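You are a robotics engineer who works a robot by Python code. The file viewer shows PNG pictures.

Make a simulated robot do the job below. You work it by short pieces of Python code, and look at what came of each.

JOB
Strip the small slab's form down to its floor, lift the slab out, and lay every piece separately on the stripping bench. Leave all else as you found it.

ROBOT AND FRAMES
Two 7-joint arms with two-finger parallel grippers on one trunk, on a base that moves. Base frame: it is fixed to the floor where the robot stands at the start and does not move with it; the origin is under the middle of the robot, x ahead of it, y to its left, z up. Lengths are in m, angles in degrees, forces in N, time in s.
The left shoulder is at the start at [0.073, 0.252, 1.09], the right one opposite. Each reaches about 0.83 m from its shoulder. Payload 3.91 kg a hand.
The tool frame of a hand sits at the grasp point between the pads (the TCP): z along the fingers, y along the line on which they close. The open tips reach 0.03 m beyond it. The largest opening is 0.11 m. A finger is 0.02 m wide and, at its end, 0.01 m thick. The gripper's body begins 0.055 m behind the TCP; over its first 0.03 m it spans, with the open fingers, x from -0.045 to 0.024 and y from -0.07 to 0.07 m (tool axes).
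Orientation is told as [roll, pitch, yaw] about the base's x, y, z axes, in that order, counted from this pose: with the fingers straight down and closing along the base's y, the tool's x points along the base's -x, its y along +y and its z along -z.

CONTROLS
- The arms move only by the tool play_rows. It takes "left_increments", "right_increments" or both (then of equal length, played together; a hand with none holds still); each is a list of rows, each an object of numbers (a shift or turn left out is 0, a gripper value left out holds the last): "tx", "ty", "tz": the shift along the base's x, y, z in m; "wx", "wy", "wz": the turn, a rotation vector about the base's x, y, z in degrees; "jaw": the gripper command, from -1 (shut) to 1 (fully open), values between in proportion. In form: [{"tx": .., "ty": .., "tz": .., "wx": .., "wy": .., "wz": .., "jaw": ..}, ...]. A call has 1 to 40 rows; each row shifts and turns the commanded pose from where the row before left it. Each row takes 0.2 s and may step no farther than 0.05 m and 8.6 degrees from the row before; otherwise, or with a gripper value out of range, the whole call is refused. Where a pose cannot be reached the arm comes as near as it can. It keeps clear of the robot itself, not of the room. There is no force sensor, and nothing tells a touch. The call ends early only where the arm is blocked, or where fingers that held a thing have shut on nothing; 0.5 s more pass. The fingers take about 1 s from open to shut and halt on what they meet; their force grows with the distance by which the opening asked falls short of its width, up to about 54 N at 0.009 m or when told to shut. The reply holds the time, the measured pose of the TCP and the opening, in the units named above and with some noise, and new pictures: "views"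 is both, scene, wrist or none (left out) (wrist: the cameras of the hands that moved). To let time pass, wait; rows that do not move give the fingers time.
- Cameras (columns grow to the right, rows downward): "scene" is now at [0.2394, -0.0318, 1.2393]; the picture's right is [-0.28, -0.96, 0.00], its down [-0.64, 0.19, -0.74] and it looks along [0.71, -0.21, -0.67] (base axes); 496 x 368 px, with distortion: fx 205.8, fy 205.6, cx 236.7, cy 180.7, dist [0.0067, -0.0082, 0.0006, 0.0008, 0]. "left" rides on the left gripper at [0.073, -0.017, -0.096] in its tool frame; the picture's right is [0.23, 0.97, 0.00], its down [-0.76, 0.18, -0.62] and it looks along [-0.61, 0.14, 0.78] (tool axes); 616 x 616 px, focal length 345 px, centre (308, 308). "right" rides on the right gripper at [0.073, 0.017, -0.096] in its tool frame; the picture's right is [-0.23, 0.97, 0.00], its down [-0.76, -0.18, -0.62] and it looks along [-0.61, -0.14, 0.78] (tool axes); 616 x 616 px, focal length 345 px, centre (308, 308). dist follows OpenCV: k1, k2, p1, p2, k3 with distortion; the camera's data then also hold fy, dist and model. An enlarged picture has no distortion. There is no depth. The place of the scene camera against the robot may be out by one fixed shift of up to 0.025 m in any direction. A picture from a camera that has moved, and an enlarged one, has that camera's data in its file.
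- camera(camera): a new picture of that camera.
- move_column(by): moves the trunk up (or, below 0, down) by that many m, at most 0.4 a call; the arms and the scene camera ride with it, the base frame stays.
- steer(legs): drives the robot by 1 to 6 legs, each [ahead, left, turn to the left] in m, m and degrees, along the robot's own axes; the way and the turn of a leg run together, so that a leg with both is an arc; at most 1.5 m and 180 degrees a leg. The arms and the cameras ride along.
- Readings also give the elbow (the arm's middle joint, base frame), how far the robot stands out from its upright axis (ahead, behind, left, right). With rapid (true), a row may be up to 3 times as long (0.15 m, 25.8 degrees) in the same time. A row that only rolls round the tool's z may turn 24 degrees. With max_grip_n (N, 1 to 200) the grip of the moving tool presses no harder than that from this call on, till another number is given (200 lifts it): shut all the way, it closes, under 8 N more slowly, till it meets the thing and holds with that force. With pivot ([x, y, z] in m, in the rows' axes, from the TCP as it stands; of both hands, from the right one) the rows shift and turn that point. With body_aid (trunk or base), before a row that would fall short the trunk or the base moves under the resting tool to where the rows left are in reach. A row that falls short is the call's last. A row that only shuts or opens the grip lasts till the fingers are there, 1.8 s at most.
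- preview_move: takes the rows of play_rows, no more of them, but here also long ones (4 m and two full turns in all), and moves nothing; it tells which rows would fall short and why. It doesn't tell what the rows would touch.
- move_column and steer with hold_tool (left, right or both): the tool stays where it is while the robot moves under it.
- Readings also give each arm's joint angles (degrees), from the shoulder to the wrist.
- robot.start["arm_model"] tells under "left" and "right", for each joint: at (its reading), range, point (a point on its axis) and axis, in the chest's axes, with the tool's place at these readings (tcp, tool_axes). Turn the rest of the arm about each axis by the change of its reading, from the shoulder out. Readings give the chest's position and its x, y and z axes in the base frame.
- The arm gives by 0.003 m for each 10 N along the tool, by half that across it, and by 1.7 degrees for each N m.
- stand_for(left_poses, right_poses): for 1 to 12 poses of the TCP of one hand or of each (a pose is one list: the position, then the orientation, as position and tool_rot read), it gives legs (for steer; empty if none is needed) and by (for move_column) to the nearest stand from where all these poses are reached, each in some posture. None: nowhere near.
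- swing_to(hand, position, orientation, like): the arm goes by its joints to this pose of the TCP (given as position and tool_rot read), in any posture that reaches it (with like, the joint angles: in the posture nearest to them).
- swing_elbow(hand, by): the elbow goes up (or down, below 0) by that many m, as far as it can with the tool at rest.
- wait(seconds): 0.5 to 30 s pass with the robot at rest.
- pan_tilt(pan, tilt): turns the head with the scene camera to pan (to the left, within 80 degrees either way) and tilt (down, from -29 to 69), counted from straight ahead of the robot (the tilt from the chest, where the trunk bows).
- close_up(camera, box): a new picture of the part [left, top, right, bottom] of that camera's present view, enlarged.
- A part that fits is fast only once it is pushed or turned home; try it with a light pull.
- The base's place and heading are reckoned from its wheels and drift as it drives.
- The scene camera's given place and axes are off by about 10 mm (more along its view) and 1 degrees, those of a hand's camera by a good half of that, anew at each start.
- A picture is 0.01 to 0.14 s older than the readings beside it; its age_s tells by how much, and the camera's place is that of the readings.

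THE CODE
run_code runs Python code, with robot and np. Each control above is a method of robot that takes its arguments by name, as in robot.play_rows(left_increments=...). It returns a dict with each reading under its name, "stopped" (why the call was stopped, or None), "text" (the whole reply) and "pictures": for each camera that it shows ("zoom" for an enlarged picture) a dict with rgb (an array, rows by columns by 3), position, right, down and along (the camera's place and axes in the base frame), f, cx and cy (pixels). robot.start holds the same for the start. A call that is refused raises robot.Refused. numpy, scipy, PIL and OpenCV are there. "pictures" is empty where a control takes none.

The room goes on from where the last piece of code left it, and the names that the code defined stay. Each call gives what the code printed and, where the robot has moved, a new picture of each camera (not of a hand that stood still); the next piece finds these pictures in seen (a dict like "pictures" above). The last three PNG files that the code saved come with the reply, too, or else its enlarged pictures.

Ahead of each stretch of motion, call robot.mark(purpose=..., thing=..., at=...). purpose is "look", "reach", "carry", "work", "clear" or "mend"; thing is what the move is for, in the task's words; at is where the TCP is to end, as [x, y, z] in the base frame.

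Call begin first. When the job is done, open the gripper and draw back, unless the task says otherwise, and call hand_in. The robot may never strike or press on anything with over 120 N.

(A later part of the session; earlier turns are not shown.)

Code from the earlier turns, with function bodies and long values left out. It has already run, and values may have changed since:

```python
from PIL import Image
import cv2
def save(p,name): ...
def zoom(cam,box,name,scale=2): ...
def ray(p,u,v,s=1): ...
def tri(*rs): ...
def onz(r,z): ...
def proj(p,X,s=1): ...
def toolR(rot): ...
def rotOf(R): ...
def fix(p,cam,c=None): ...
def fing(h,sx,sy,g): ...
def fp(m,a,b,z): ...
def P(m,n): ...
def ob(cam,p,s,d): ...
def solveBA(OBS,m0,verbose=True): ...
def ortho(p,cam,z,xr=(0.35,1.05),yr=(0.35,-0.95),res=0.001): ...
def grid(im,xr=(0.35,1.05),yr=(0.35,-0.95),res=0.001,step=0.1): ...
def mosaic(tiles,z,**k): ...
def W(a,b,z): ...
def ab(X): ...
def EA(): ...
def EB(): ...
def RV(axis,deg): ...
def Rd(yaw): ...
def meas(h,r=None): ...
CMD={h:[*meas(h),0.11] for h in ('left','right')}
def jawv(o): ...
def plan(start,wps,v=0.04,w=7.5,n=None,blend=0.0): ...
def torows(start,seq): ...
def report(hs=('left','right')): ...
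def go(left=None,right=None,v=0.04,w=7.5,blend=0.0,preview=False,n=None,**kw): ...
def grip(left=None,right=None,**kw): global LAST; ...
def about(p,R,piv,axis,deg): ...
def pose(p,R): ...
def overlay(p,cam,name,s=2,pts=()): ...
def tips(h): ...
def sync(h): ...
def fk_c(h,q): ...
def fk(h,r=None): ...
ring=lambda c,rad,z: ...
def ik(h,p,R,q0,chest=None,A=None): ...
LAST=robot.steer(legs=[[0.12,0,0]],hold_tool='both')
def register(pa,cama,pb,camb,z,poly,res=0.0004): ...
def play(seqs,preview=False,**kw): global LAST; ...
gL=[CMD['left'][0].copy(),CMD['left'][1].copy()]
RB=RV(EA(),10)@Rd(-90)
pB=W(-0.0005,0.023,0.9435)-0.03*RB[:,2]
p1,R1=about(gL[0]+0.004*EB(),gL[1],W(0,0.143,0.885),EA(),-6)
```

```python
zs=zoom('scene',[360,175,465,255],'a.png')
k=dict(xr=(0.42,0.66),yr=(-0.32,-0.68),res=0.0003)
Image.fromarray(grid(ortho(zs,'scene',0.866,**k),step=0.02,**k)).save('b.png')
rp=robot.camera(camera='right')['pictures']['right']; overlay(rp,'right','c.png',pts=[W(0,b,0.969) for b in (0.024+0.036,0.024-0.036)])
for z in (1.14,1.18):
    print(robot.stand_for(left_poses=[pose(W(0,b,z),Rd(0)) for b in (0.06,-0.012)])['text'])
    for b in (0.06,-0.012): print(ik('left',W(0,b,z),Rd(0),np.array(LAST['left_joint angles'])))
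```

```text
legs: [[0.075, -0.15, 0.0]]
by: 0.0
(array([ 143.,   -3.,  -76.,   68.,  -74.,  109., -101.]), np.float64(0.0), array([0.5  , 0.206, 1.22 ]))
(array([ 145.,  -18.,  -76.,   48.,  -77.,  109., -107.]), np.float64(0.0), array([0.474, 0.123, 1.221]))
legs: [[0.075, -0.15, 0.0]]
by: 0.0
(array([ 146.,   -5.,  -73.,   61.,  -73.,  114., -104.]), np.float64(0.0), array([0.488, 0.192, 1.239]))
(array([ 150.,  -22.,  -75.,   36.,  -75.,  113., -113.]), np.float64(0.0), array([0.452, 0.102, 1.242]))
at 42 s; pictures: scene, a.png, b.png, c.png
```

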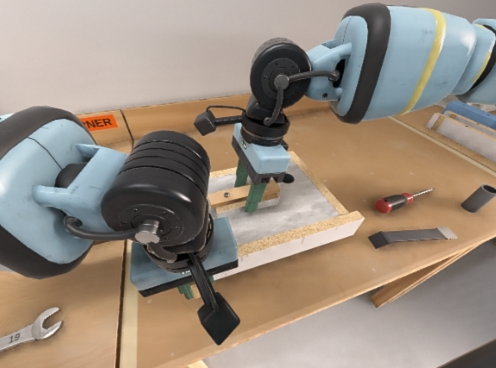

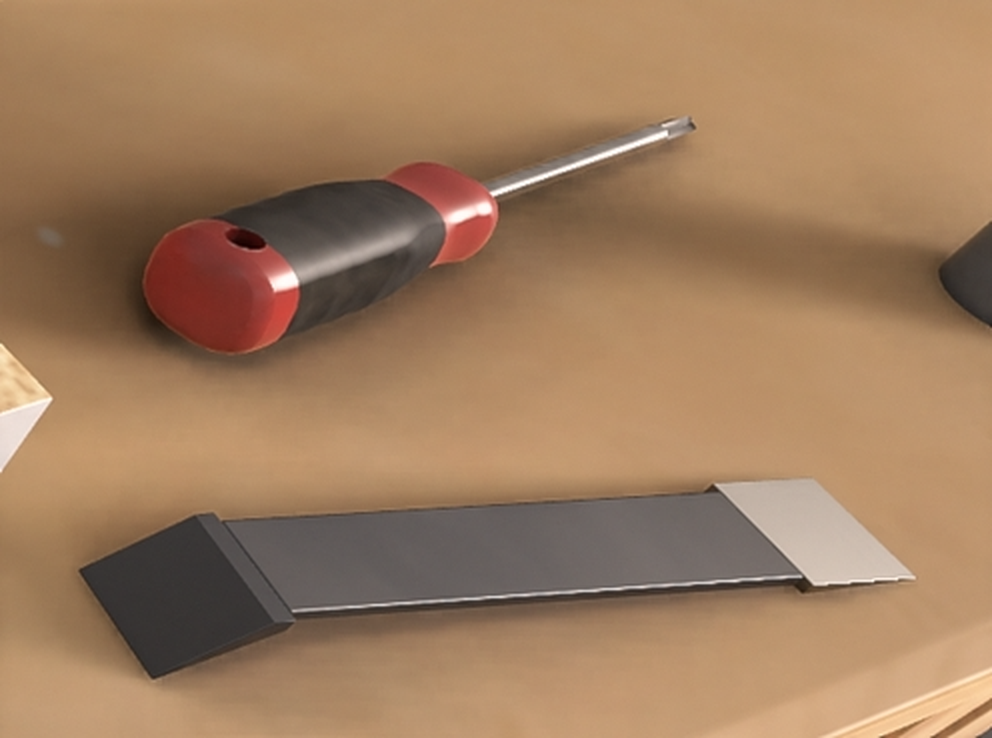

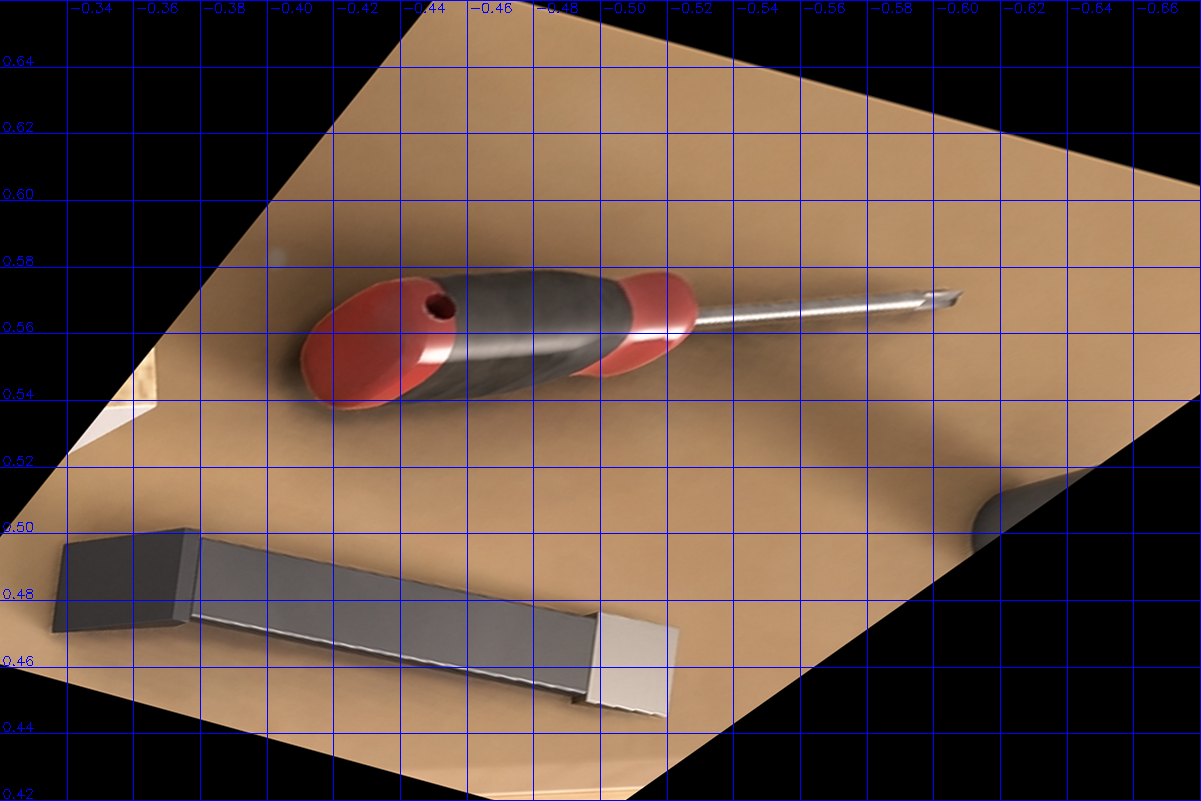

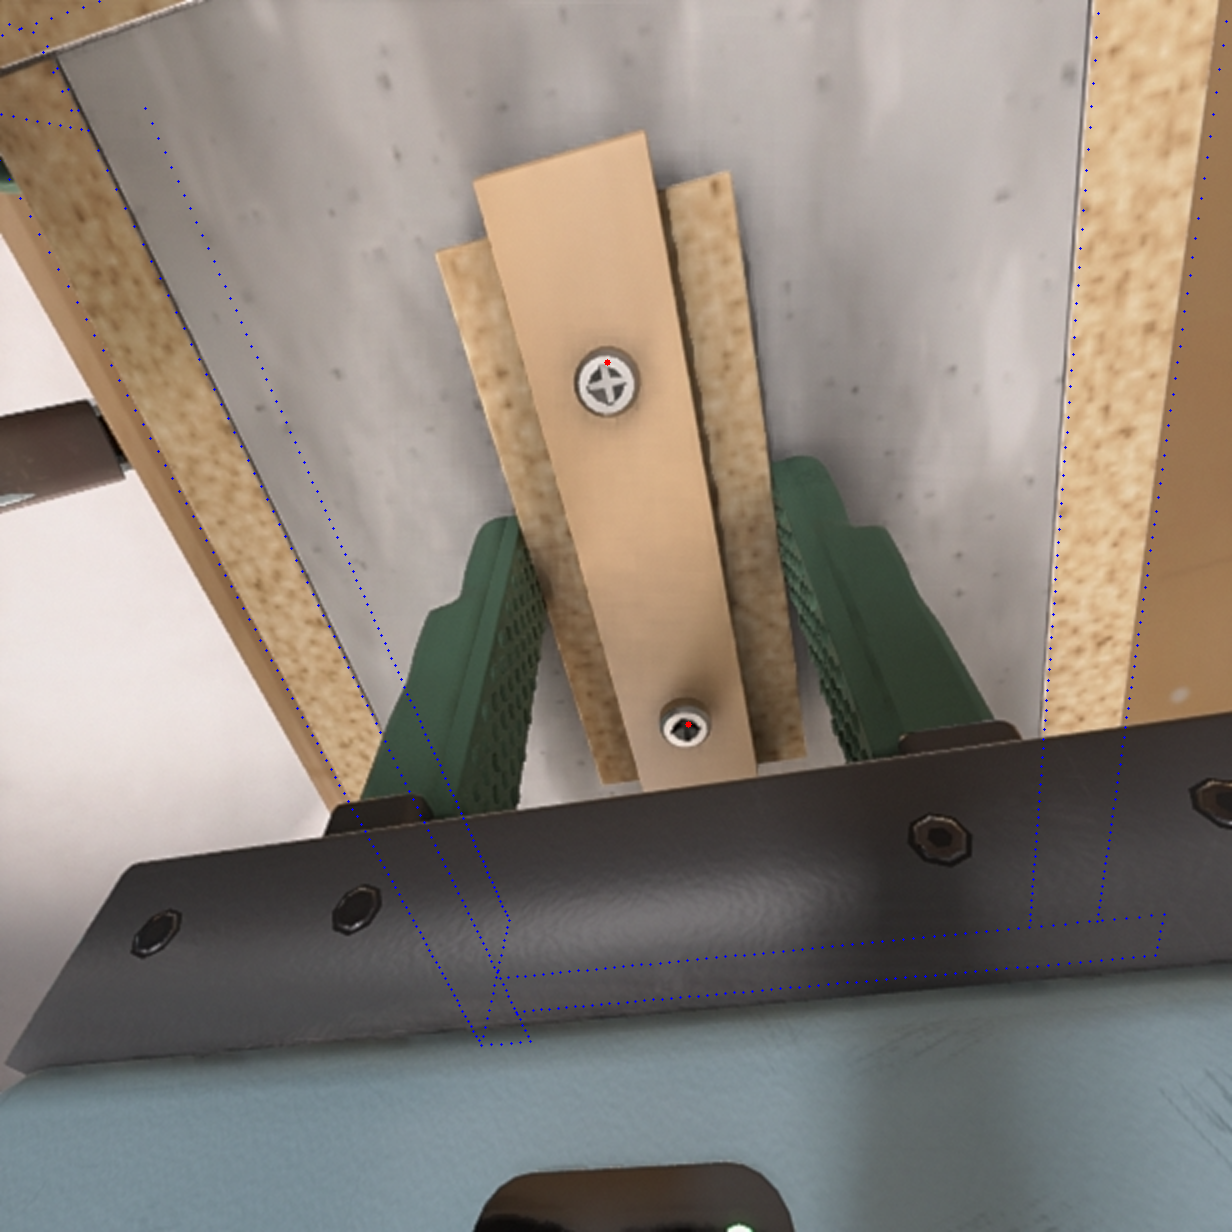

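```python
EX=np.array([1.,0,0]); EY=np.array([0,1.,0])
H=np.array([0.57,-0.17,1.09]); RHr=RV(EX,45)@toolR([0,0,-90]); RHl=RV(EX,-45)@toolR([0,0,0])
dH=-RHr[:,0]; HL=H+0.018*RHr[:,2]-0.044*dH
print(ik('right',H,RHr,np.array(LAST['right_joint angles'])),ik('left',HL,RHl,np.array(LAST['left_joint angles'])),ik('left',HL-0.07*dH,RHl,np.array(LAST['left_joint angles'])))
robot.mark(purpose='clear',thing='left side board and block core',at=(gL[0]+[0,0,0.07]).tolist())
go(left=[(gL[0],gL[1])],n=2)
grip(left=0.05,right=0.07)
pS=np.array([0.561,-0.484,0.8835]); RS=toolR([0,0,-90+4.6])
robot.mark(purpose='reach',thing='screwdriver',at=pS.tolist())
go(left=[(gL[0]+[0,0,0.05],),(np.array([0.52,0.06,1.08]),RV(EX,-20)@toolR([0,0,0]),0.05)],right=[(pB+[0,-0.005,0.04],),(np.array([0.565,-0.38,1.01]),RS,0.055),(pS+[0,0,0.055],RS,0.055)],blend=0.7)
r3=robot.camera(camera='right')['pictures']['right']
k=dict(xr=(0.50,0.62),yr=(-0.40,-0.63),res=0.0002)
Image.fromarray(grid(ortho(r3,'right',0.865,**k),step=0.01,**k)).save('a.png')
```

```text
(array([-39., 119.,  89., 114., -47.,  65., -39.]), np.float64(0.0), array([ 0.371, -0.529,  1.153])) (array([123.,  10., -66.,  96., -83.,  69., -93.]), np.float64(0.0), array([0.527, 0.286, 1.115])) (array([127.,  16., -61.,  97., -76.,  74., -94.]), np.float64(0.0), array([0.519, 0.32 , 1.138]))
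t 42.4 stopped: None chest [0.1758, 0.0012, 1.099]
left ab [-0.1183  0.1368  0.9347] rot [-0.3, 0.2, 2.6] open 0.0182 err mm(a,b,z) [-1.6 -1.1  0.7] deg [-0.3  -0.01  0.2 ] q [124.2, 15.3, -86.7, 119.5, -84.8, 91.7, -73.1] elb [0.5218, 0.3102, 1.1122]
t 43.3 stopped: None chest [0.1756, 0.0017, 1.099]
left ab [-0.1167  0.1389  0.935 ] rot [-0.3, 0.2, 2.6] open 0.0504 err mm(a,b,z) [0. 1. 1.] deg [-0.3  -0.01  0.2 ] q [124.2, 15.4, -86.6, 119.4, -84.7, 91.8, -73.2] elb [0.5208, 0.3116, 1.1085]
right ab [-8.000e-04  1.880e-02  9.801e-01] rot [0.1, 9.8, -87.4] open 0.0702 err mm(a,b,z) [-0.3  1.   1.6] deg [-0.2  -0.11 -0.04] q [-38.5, 144.8, 77.6, 108.0, -70.1, 75.7, -22.9] elb [0.4676, -0.4179, 1.1846]
t 46.5 stopped: None chest [0.1751, 0.0008, 1.1003]
left ab [-0.0712  0.1885  1.0794] rot [-19.9, -0.1, 0.2] open 0.0504 err mm(a,b,z) [-2.4 -0.8 -0.6] deg [ 0.1 -0.1  0.2] q [127.9, 32.3, -67.0, 116.6, -71.2, 90.9, -90.7] elb [0.4856, 0.4035, 1.1407]
right ab [-0.0542 -0.3562  0.9401] rot [0.1, -0.1, -85.5] open 0.0562 err mm(a,b,z) [-1.5 -0.1  1.6] deg [-0.09 -0.11 -0.1 ] q [-33.5, 98.3, 67.7, 105.3, -85.7, 92.4, -71.5] elb [0.2673, -0.5762, 1.1148]
at 46 s; pictures: scene, right, left, a.png
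```

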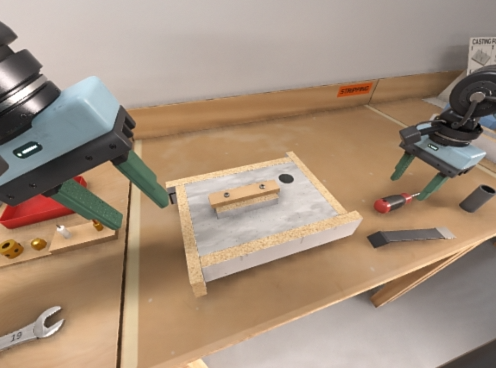

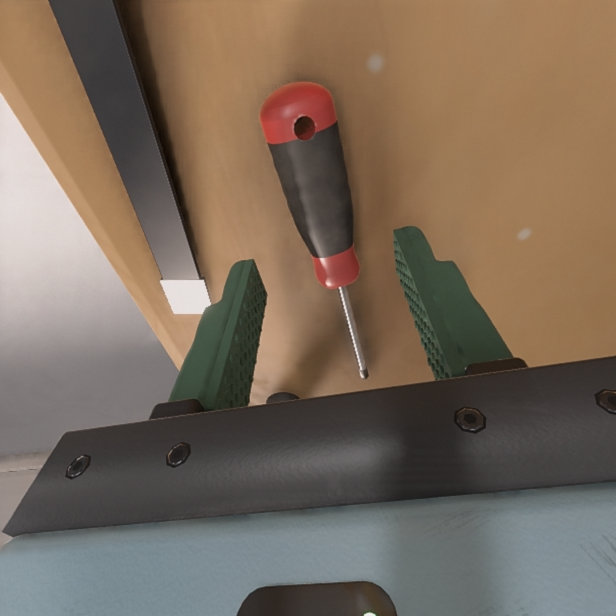

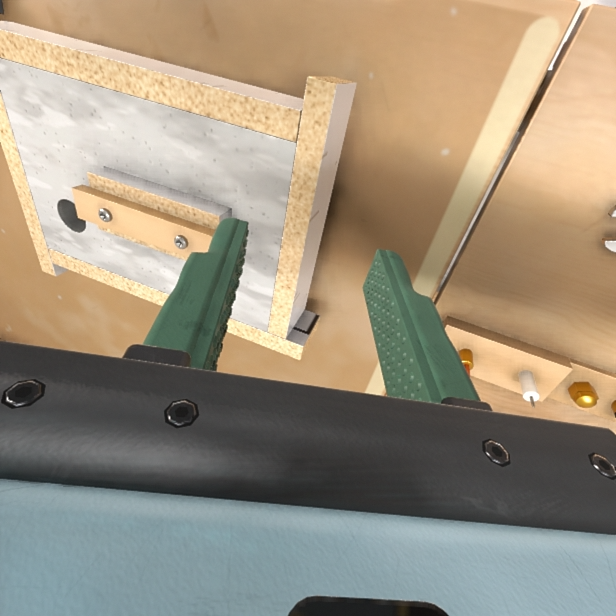

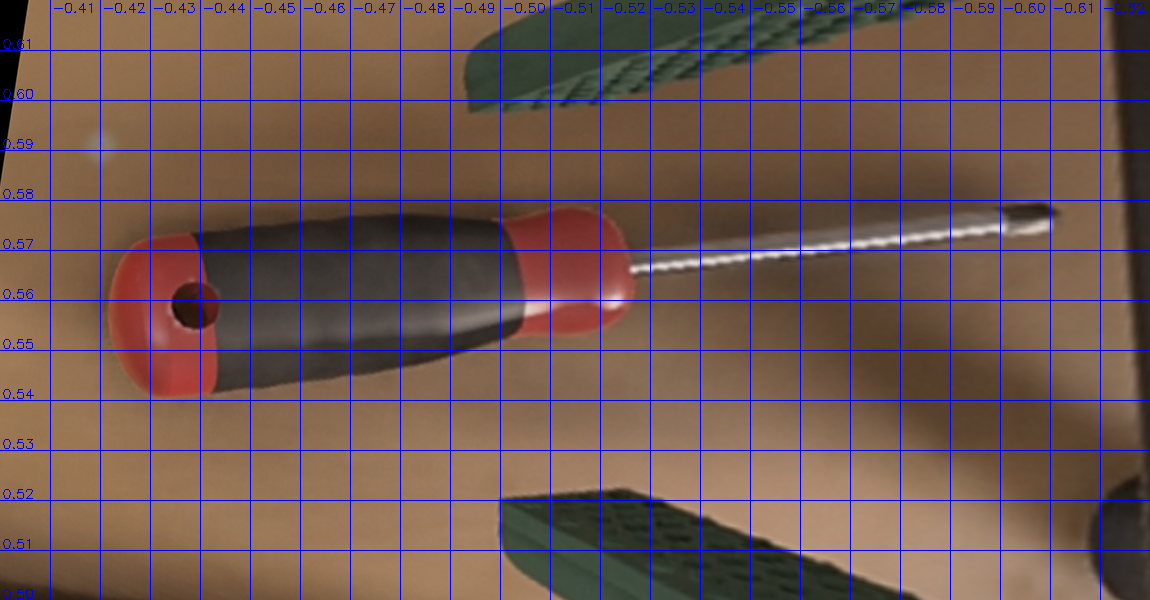

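```python
l2=seen['left']; s3=robot.close_up(camera='scene',box=[160,140,370,300])['pictures']['zoom']
zscr_l=robot.close_up(camera='left',box=[90,175,200,285])['pictures']['zoom']
zscr_s=robot.close_up(camera='scene',box=[203,160,286,222])['pictures']['zoom']
pS=np.array([0.5632,-0.4797,0.8825]); RS=toolR([0,0,-90+6.2])
go(right=[(pS,RS)],v=0.025)
grip(right=0)
gS=meas('right')
robot.mark(purpose='carry',thing='screwdriver',at=H.tolist())
HL=H+0.018*RHr[:,2]-0.040*dH
go(right=[(pS+[0,0.005,0.09],),(np.array([0.567,-0.33,1.05]),RV(EX,20)@toolR([0,0,-87])),(H,RHr)],left=[(HL-0.075*dH,RHl,0.052)],blend=1)
l3=robot.camera(camera='left')['pictures']['left']; r4=robot.camera(camera='right')['pictures']['right']
p,R=meas('left')
axis=[p+R[:,2]*t for t in np.arange(0.05,0.26,0.02)]
overlay(l3,'left','a.png',pts=axis); overlay(r4,'right','b.png',pts=axis)
s4=robot.close_up(camera='scene',box=[130,0,430,220])['pictures']['zoom']; overlay(s4,'scene','c.png',pts=axis)
```

```text
t 47.9 stopped: None chest [0.1761, 0.0012, 1.0988]
right ab [-0.0526 -0.3514  0.8843] rot [0.1, -0.1, -84.0] open 0.0562 err mm(a,b,z) [-2.3  0.4  1.8] deg [-0.09 -0.11 -0.2 ] q [-39.3, 98.4, 65.1, 106.4, -88.8, 84.4, -71.8] elb [0.2689, -0.5745, 1.1053]
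t 48.6 stopped: None chest [0.1762, 0.0013, 1.0989]
right ab [-0.0524 -0.3513  0.8842] rot [0.1, -0.1, -84.0] open 0.0324 err mm(a,b,z) [-2.1  0.5  1.7] deg [-0.09 -0.11 -0.2 ] q [-39.3, 98.4, 65.1, 106.3, -88.8, 84.4, -71.8] elb [0.2689, -0.5745, 1.1053]
t 51.7 stopped: None chest [0.1761, 0.0012, 1.0991]
left ab [-0.0274  0.0512  1.1585] rot [-45.2, -0.1, -0.1] open 0.0504 err mm(a,b,z) [-2.4 -0.  -0.1] deg [-0.2 -0.1 -0.1] q [126.9, 16.2, -61.5, 97.0, -75.4, 74.0, -94.5] elb [0.5176, 0.3198, 1.1391]
right ab [-0.0306 -0.0423  1.0922] rot [-0.3, 45.0, -90.2] open 0.0324 err mm(a,b,z) [-1.3  0.5  2.2] deg [0.   0.21 0.01] q [-32.9, 119.3, 82.1, 113.0, -43.5, 63.6, -41.7] elb [0.3645, -0.5263, 1.1716]
at 52 s; pictures: scene, right, left, a.png, b.png, c.png
```

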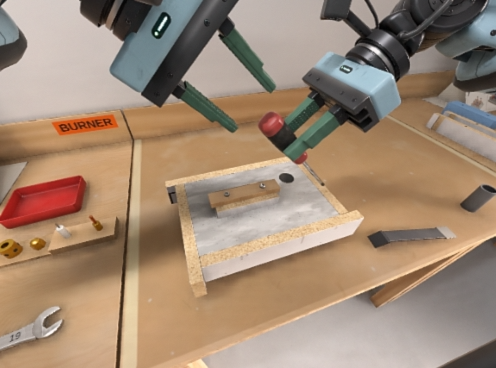

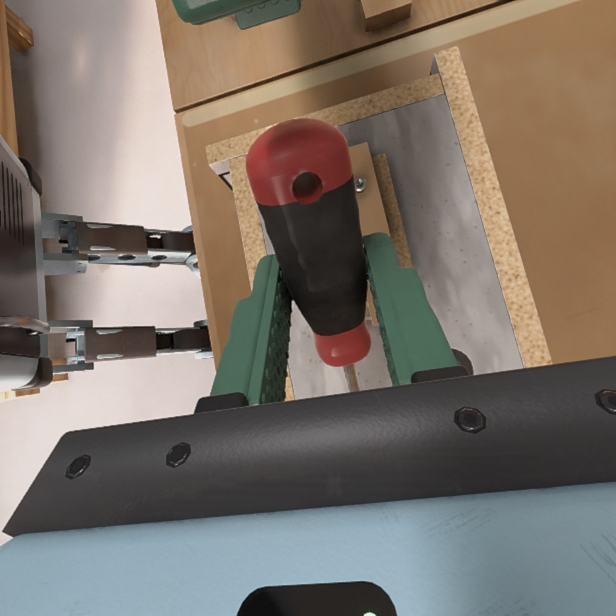

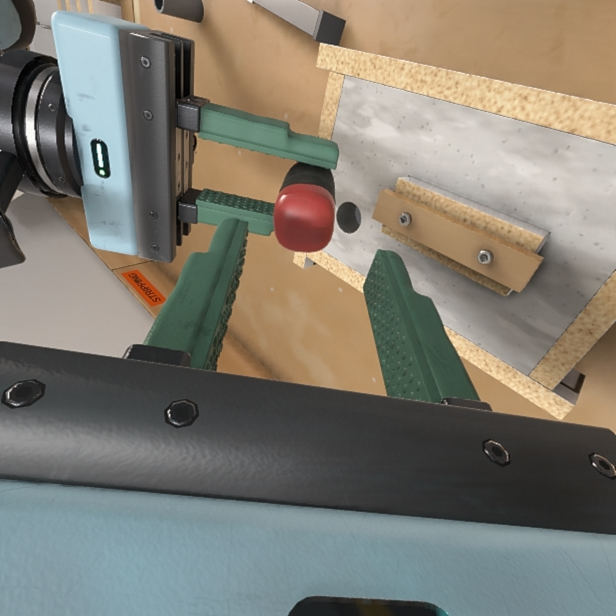

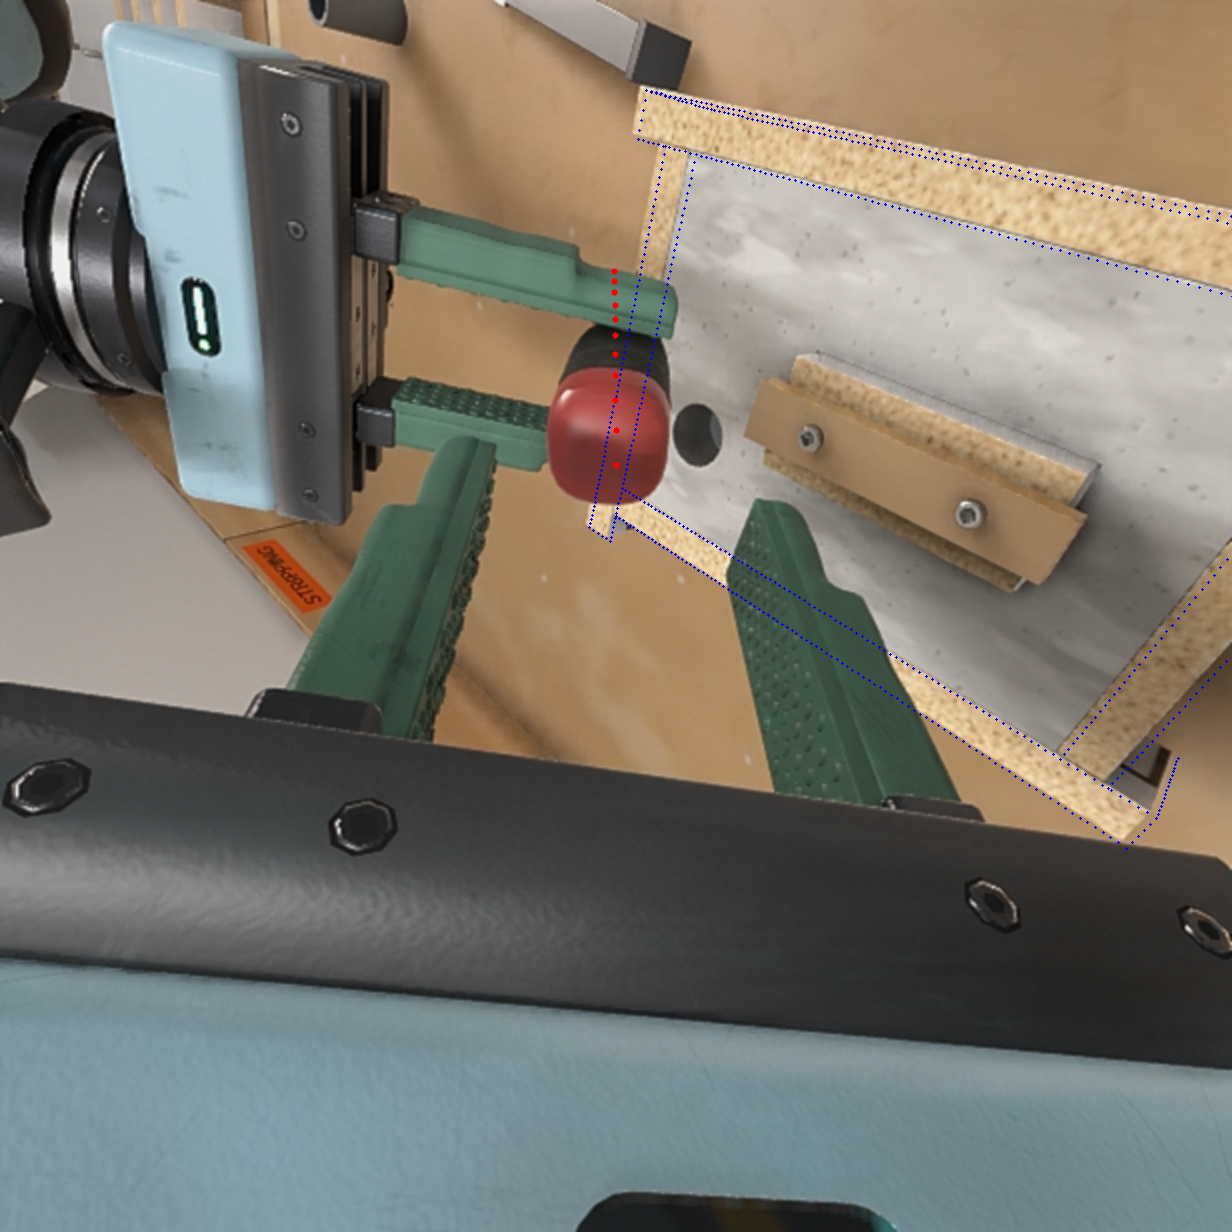

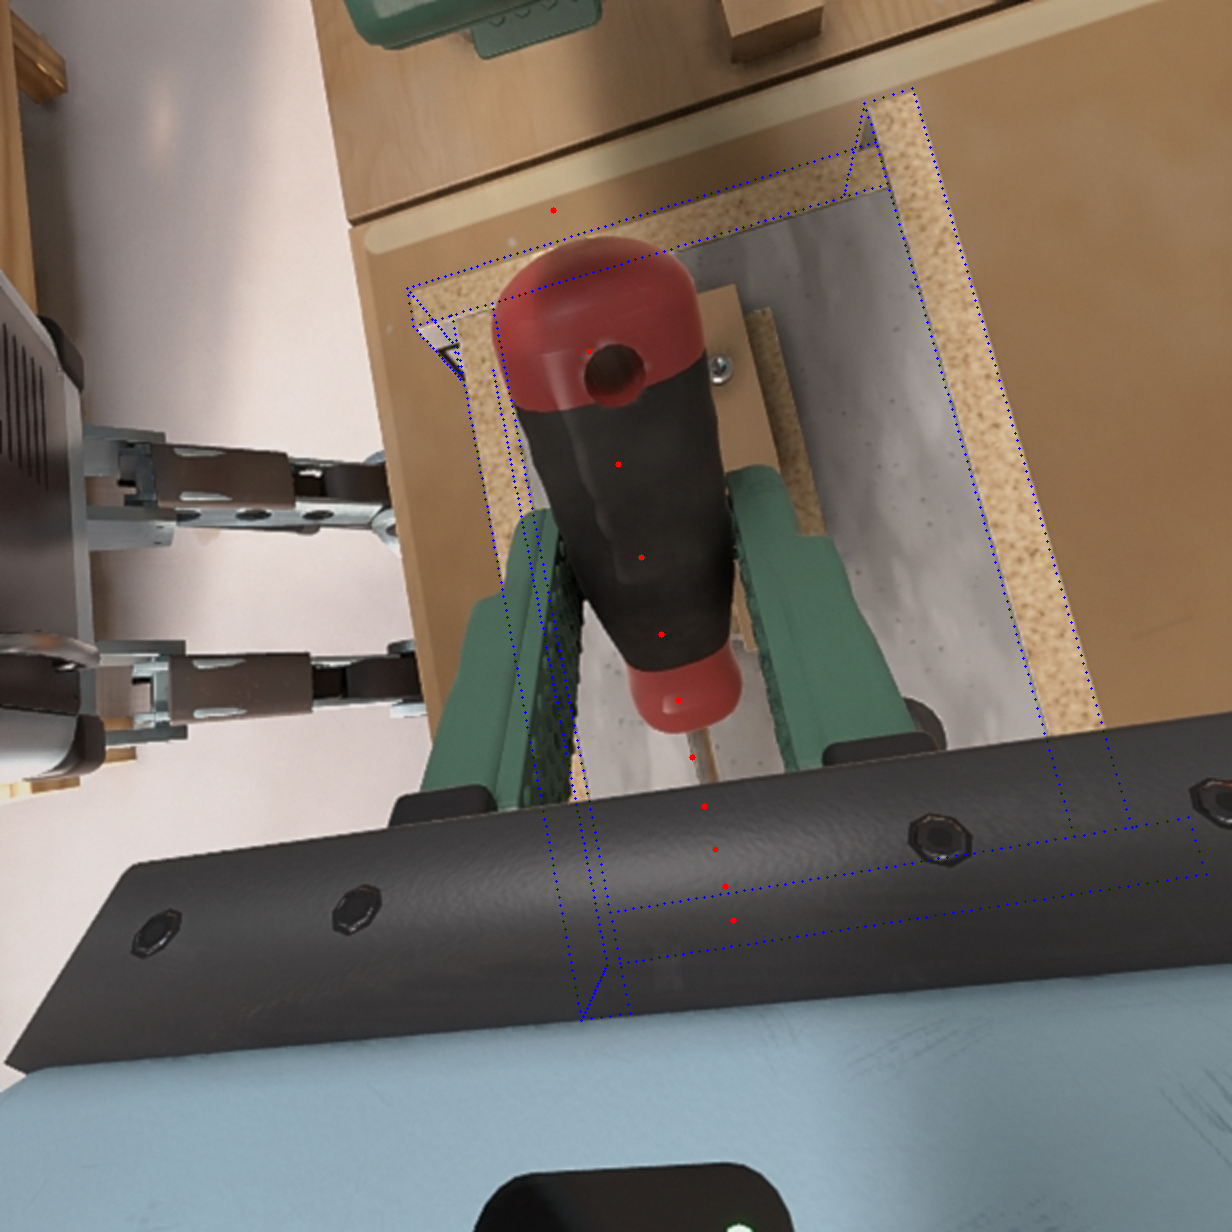

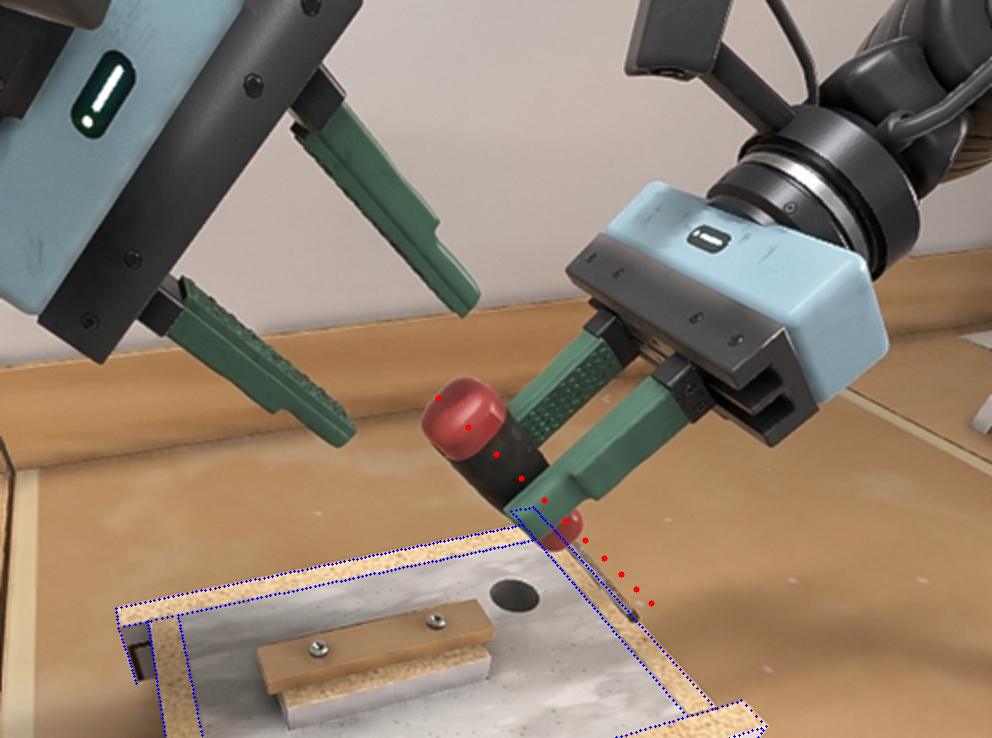

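```python
def onplane(r,p0,n):
    o,d=r; return o+d*((p0-o)@n)/(d@n)
pr,Rr=meas('right'); pl,Rl=meas('left')
qs=fix(s4,'scene'); ql=fix(l3,'left'); qr=fix(r4,'right')
for n,rr in [('tip',ray(qs,636,619,2)),('shaft',ray(qs,572,547,2)),('butt',ray(qs,461,412,2)),('buttL',ray(ql,608,440,2))]:
    X=onplane(rr,pr,Rr[:,1]); print(n,(Rr.T@(X-pr)).round(4),(Rl.T@(X-pl)).round(4))
X,e=tri(ray(qs,461,412,2),ray(ql,608,440,2)); print(Rr.T@(X-pr),Rl.T@(X-pl),e)
qp=fix(rp,'right'); q2=fix(l2,'left')
for n,rs in [('L',[ray(ql,969,514,2),ray(qs,318,648,2),ray(qr,720,369,2),ray(qp,607,384,2),ray(q2,180,242,1)]),('R',[ray(ql,807,438,2),ray(qs,436,621,2),ray(qp,685,729,2),ray(q2,104,215,1)])]:
    X,e=tri(*rs); print(n,ab(X),e)
z=zoom('scene',[290,150,350,195],'a.png')
```

```text
tip [-0.1412 -0.      0.0304] [-0.0006  0.0121  0.2542]
shaft [-0.0557  0.      0.0254] [-0.0009  0.0068  0.1687]
butt [0.0499 0.     0.0167] [-0.0012 -0.0023  0.0631]
buttL [0.0475 0.     0.0174] [-0.0012 -0.0016  0.0655]
[ 0.0510492  -0.00157942  0.01683373] [ 0.00039406 -0.00218881  0.06195058] [0.0002, 0.0002]
L [-0.      0.0578  0.9692] [0.0013, 0.0014, 0.0011, 0.0012, 0.0009]
R [-4.000e-04 -1.210e-02  9.699e-01] [0.0016, 0.0011, 0.0004, 0.0011]
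at 52 s; pictures: a.png
```

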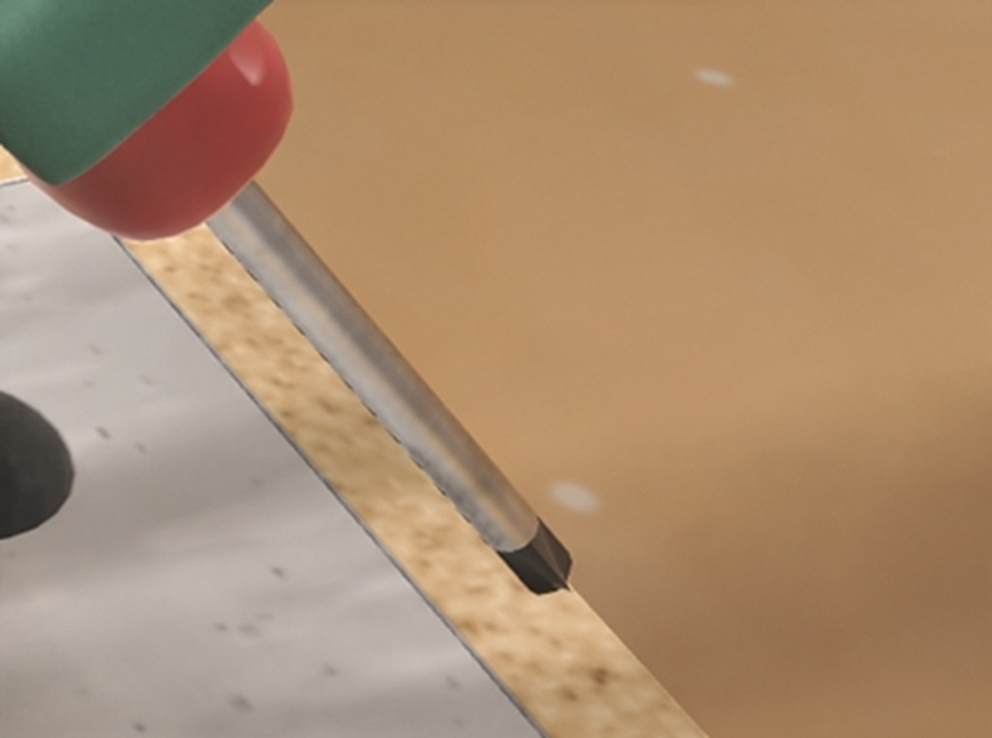

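```python
sync('left')
HLp=pl+Rl@np.array([-0.001,-0.001,0.078]); HLR=Rl@RV([1,0,0],-4.2)
robot.mark(purpose='reach',thing='screwdriver',at=HLp.tolist())
go(left=[(HLp-0.05*HLR[:,2],HLR),(HLp,HLR)],v=0.025)
l4=robot.camera(camera='left')['pictures']['left']; r5=robot.camera(camera='right')['pictures']['right']
z=zoom('right',[180,0,440,300],'a.png',1.5)
```

```text
t 53.2 stopped: None chest [0.1762, 0.0011, 1.0991]
left ab [-0.0283 -0.0044  1.1022] rot [-40.7, -0.1, -0.2] open 0.0504 err mm(a,b,z) [ 0.7  0.5 -2. ] deg [ 0.3 -0.  -0.1] q [125.4, 8.1, -68.0, 92.8, -81.5, 71.7, -93.2] elb [0.5215, 0.2725, 1.1265]
at 53 s; pictures: scene, left, a.png
```

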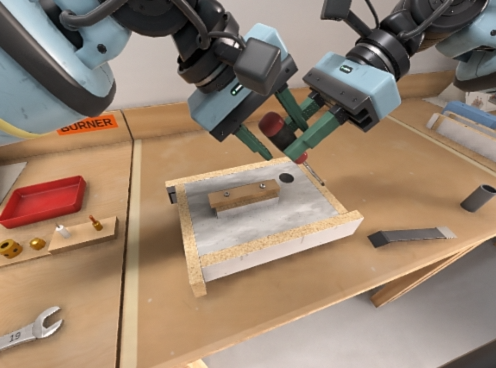

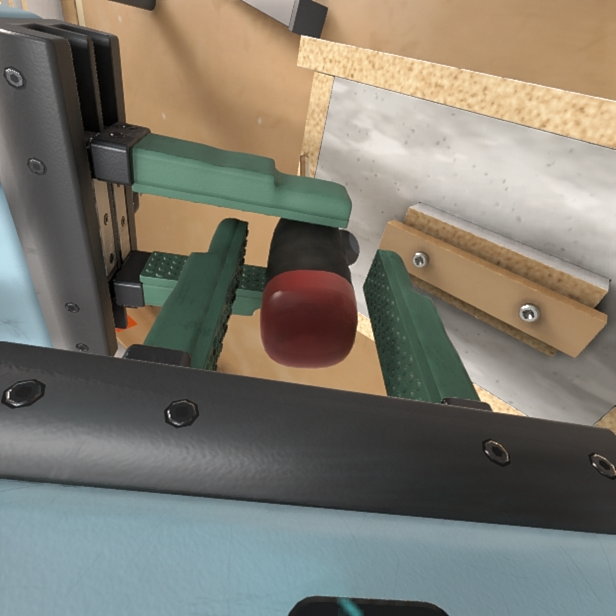

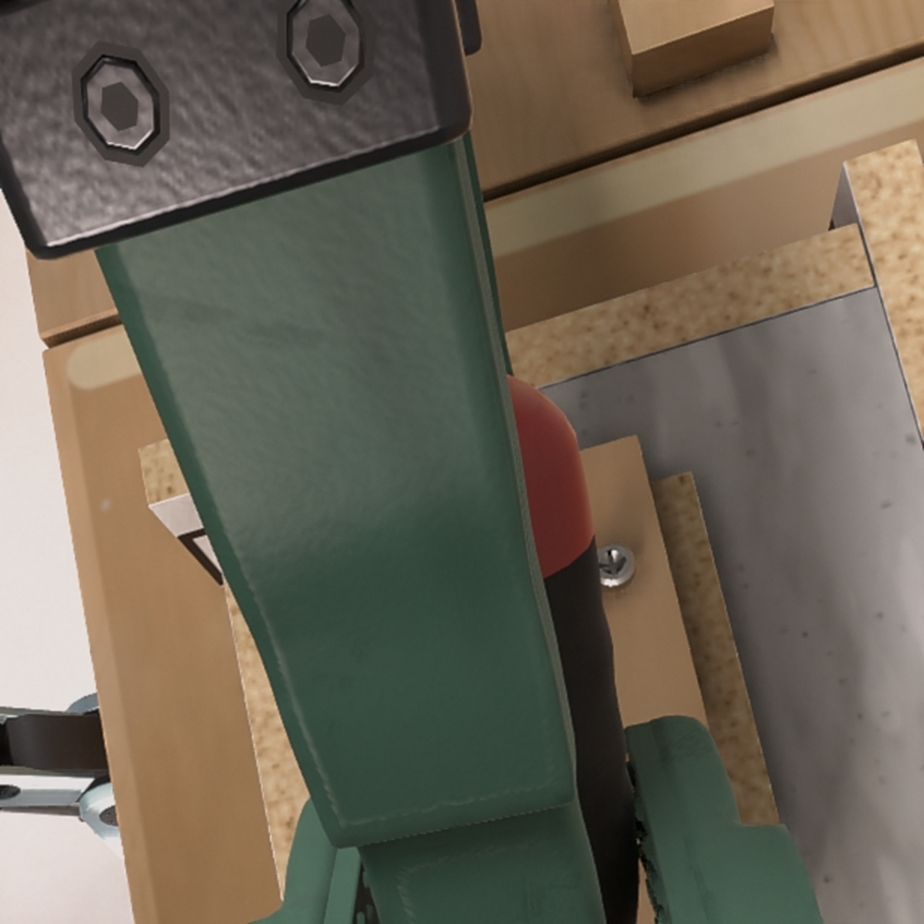

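```python
grip(left=0)
HOl=meas('left'); HOr=meas('right')
robot.mark(purpose='clear',thing='screwdriver',at=(H-0.055*RHr[:,2]).tolist())
grip(right=0.052)
go(right=[(H-0.055*RHr[:,2],)],v=0.035)
SL=W(0,0.058,0.9695); SR=W(0,-0.012,0.9695)
tgt=SL+[0,0,0.176+0.012]
robot.mark(purpose='carry',thing='screwdriver',at=tgt.tolist())
RW=np.array([0.58,-0.27,1.06]); RWR=RV(EA(),35)@Rd(-90)
go(left=[(tgt,Rd(-45))],right=[(RW,RWR)],preview=True)
def rollrows(deg,dz=0,step=22.5):
    n=int(np.ceil(abs(deg)/step)); return [dict(wz=deg/n,tz=dz/n) for i in range(n)]
rows=torows(CMD['left'],plan(CMD['left'],[(tgt-[0,0,0.015],Rd(-45))]))+rollrows(315)
print(robot.preview_move(left_increments=rows)['text'])
zt=zoom('left',[270,120,350,220],'a.png',1.5)
```

```text
t 54.1 stopped: None chest [0.1761, 0.0012, 1.0991]
left ab [-0.0279 -0.0051  1.1041] rot [-40.8, -0.1, -0.1] open 0.0287 err mm(a,b,z) [ 1.1 -0.2 -0.1] deg [ 0.2 -0.   0. ] q [125.4, 8.1, -68.0, 92.8, -81.6, 71.6, -93.1] elb [0.5215, 0.2725, 1.1265]
t 54.7 stopped: None chest [0.1762, 0.0012, 1.0991]
right ab [-0.0305 -0.0427  1.0909] rot [-0.2, 45.0, -90.0] open 0.0521 err mm(a,b,z) [-1.2  0.1  0.9] deg [-0.    0.14  0.14] q [-32.9, 119.4, 82.1, 112.8, -43.4, 63.7, -41.9] elb [0.3653, -0.5259, 1.17]
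t 55.9 stopped: None chest [0.1761, -0.0003, 1.0997]
right ab [-0.0325 -0.0819  1.1308] rot [-0.2, 45.0, -90.0] open 0.0521 err mm(a,b,z) [-1.4 -0.2  1.9] deg [-0.    0.14  0.14] q [-31.0, 116.4, 85.9, 108.0, -40.3, 72.9, -43.6] elb [0.3452, -0.5347, 1.1691]
every row is in reach
every row is in reach
at 56 s; pictures: scene, right, left, a.png
```

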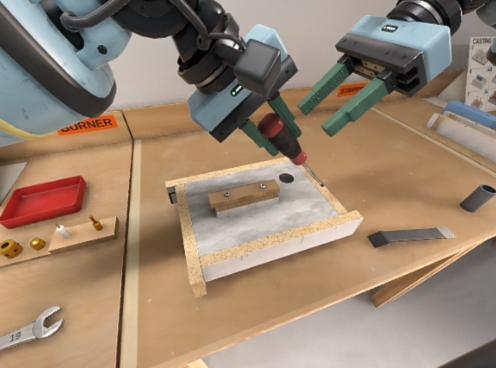

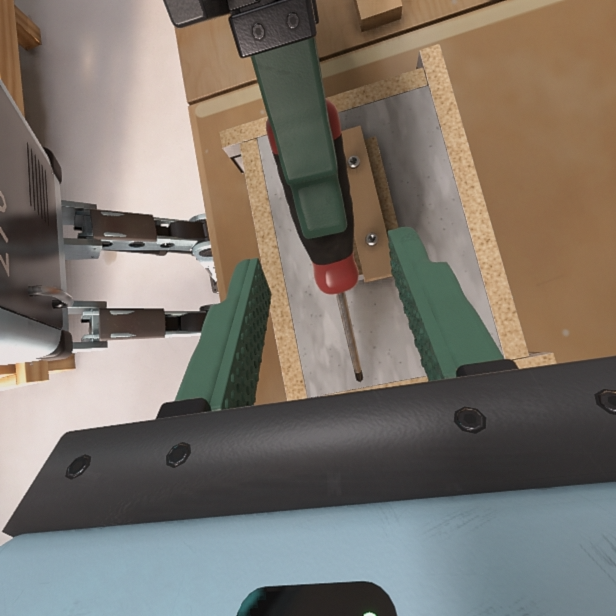

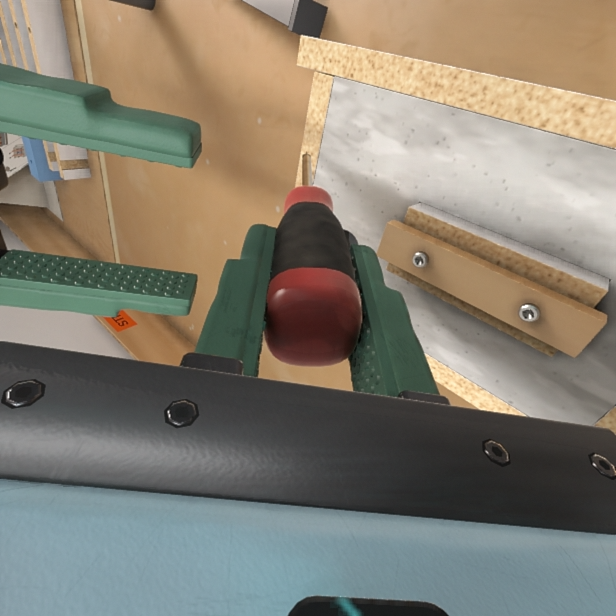

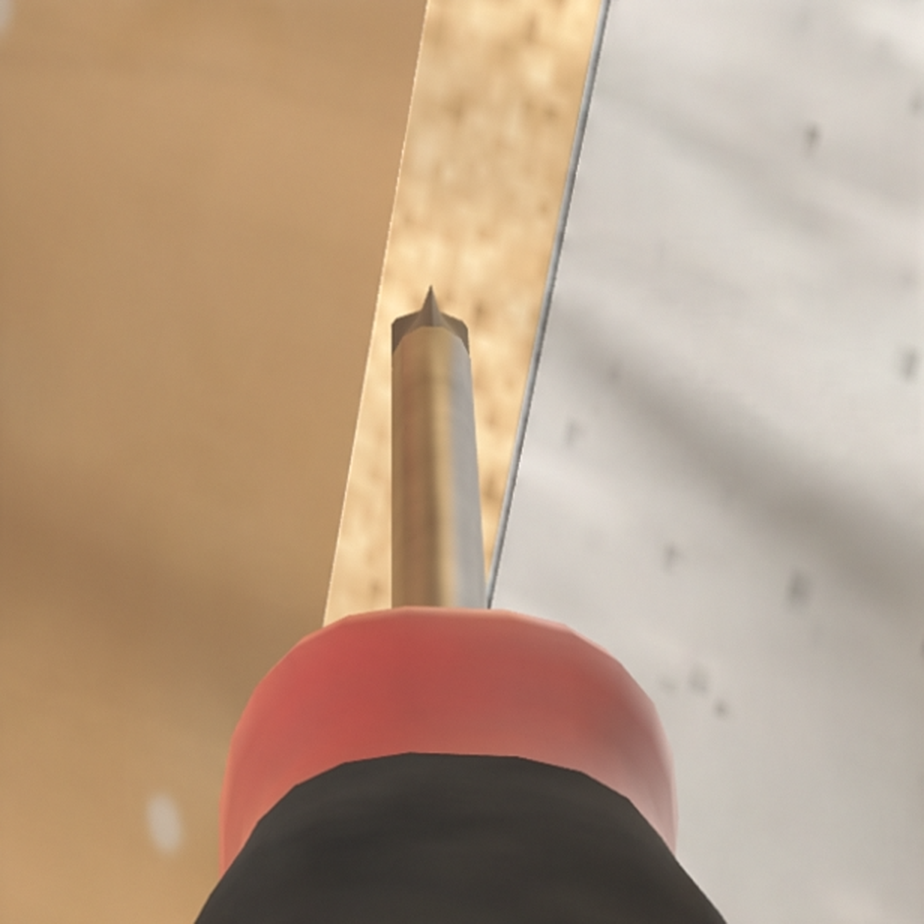

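```python
go(left=[(tgt,Rd(-45))],right=[(RW,RWR)])
def shots(X,half=0.02,cams=('left','right','scene'),name='a.png',pts=()):
    out={};ims=[]
    for c in cams:
        p=fix(robot.camera(camera=c)['pictures'][c],c); u,v=proj(p,X); d=np.linalg.norm(X-p['position']); h=max(half*p['f']/d,22)
        Hh,Ww=p['rgb'].shape[:2]
        box=[max(0,u-h),max(0,v-h),min(Ww,u+h),min(Hh,v+h)]
        try: z=robot.close_up(camera=c,box=[int(round(x)) for x in box])['pictures']['zoom']
        except Exception as e: print(c,e); continue
        out[c]=fix(z,c); im=z['rgb'].copy()
        for Y in pts: cv2.circle(im,tuple(int(round(x)) for x in proj(out[c],Y)),2,(0,0,255),-1)
        pad=np.zeros((616,616,3),'u1'); pad[:im.shape[0],:im.shape[1]]=im; ims.append(pad)
    Image.fromarray(np.hstack(ims)).save(name); return out
p,R=meas('left')
sh=shots(SL+[0,0,0.008],pts=[SL,p+0.176*R[:,2]])
```

```text
t 58.4 stopped: None chest [0.1755, 0.0017, 1.0987]
left ab [1.1000e-03 5.7700e-02 1.1578e+00] rot [0.1, 0.3, -42.2] open 0.0287 err mm(a,b,z) [ 1.1 -0.3  0.3] deg [0.28 0.15 0.18] q [147.4, -4.2, -80.5, 63.1, -68.4, 108.0, -149.3] elb [0.4862, 0.2031, 1.2431]
right ab [-0.0244 -0.1418  1.0612] rot [-0.1, 34.9, -87.5] open 0.0521 err mm(a,b,z) [-0.4  1.3  1.2] deg [-0.1   0.08 -0.06] q [-33.2, 112.4, 79.8, 106.9, -48.6, 79.3, -52.9] elb [0.3318, -0.5506, 1.1515]
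right -42 is not a number from 0 to 616
at 58 s; pictures: scene, right, left, a.png
```

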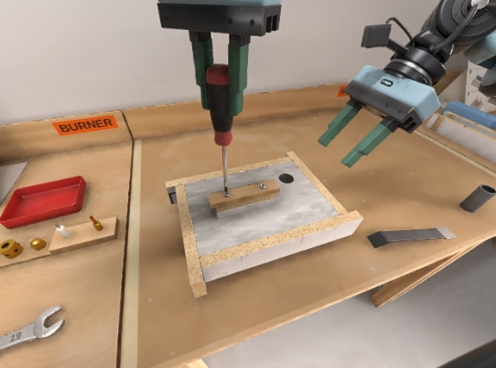

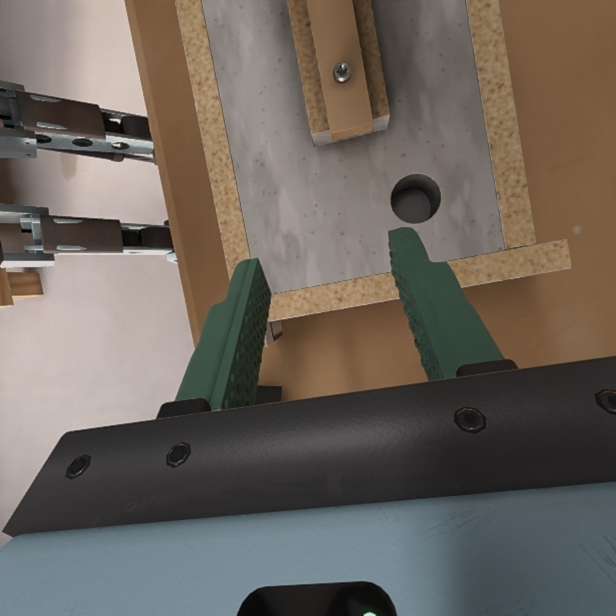

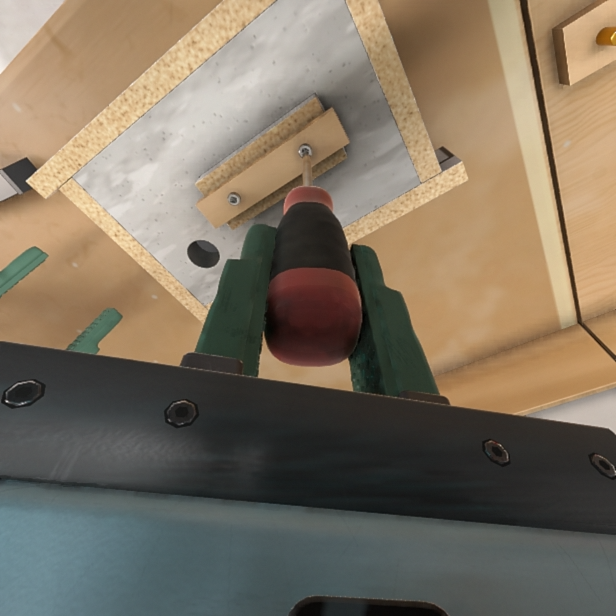

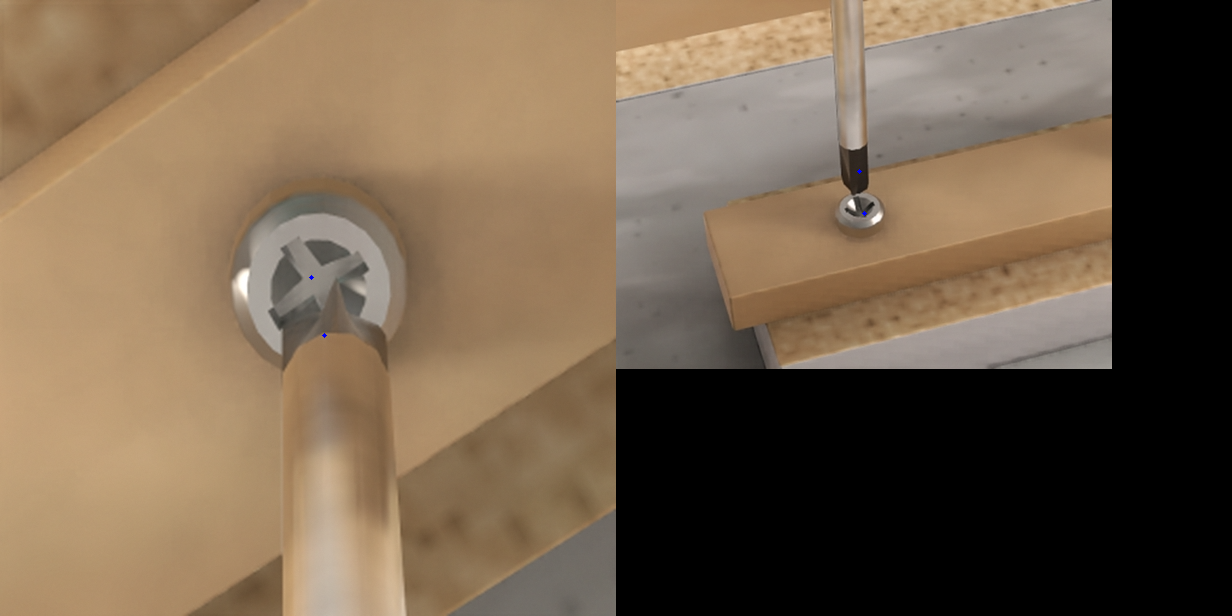

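```python
def rel(sh,ref,obj,X0):
    rs=[]
    for c in obj:
        o,d=ray(sh[c],*ref[c]); off=X0-(o+d*((X0-o)@d)); o2,d2=ray(sh[c],*obj[c]); rs.append((o2+off,d2))
    X,e=tri(*rs); return X,e,rs
Xb,e,rs=rel(sh,{'left':(319,284),'scene':(244,207)},{'left':(335,380),'scene':(237,144)},SL)
print((ab(Xb)-ab(SL))*1000,e, R.T@(Xb-p))
o,d=ray(sh['scene'],239.5,193); Xt=onplane((rs[1][0],d),Xb,EA()); print((ab(Xt)-ab(SL))*1000,R.T@(Xt-p))
```

```text
[ 1.1  0.5 18.2] [0.0001, 0.0001] [-0.00035327  0.00029576  0.17010126]
[1.1 0.6 3.4] [-0.00034217  0.00035892  0.18485391]
at 58 s; pictures: none, as the robot has not moved
```

```python
def roll(h,deg,dz=0,step=22.5):
    n=int(np.ceil(abs(deg)/step)); p,R,o=CMD[h]
    return [[p+[0,0,dz*(i+1)/n],R@RV([0,0,-1],deg*(i+1)/n),o] for i in range(n)]
cS=CMD['left'][0]-0.0011*EA()-0.00055*EB()
robot.mark(purpose='work',thing='left screw of the batten',at=(cS-[0,0,0.0105]).tolist())
go(left=[(cS-[0,0,0.002],),(cS-[0,0,0.0105],)],n=4)
sh=shots(SL+[0,0,0.004],cams=('left','scene'),name='a.png')
play({'left':roll('left',90,step=12)})
sh=shots(SL+[0,0,0.004],cams=('left','scene'),name='b.png')
```

```text
t 59.8 stopped: None chest [0.1748, 0.0012, 1.1001]
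left ab [-8.0000e-04  5.7400e-02  1.1526e+00] rot [0.3, -0.3, -42.2] open 0.0287 err mm(a,b,z) [ 0.3 -0.   5.6] deg [ 0.02 -0.42  0.18] q [146.7, -3.6, -80.6, 65.0, -68.8, 107.1, -148.2] elb [0.486, 0.203, 1.242]
t 61.9 stopped: None chest [0.1747, 0.0015, 1.1002]
left ab [0.0012 0.0561 1.1501] rot [0.3, -0.2, 47.9] open 0.0287 err mm(a,b,z) [ 2.3 -1.3  3.1] deg [0.35 0.09 0.28] q [152.0, -3.4, -89.5, 64.4, -60.5, 102.2, -61.1] elb [0.4728, 0.203, 1.2625]
at 62 s; pictures: scene, left, a.png, b.png
```

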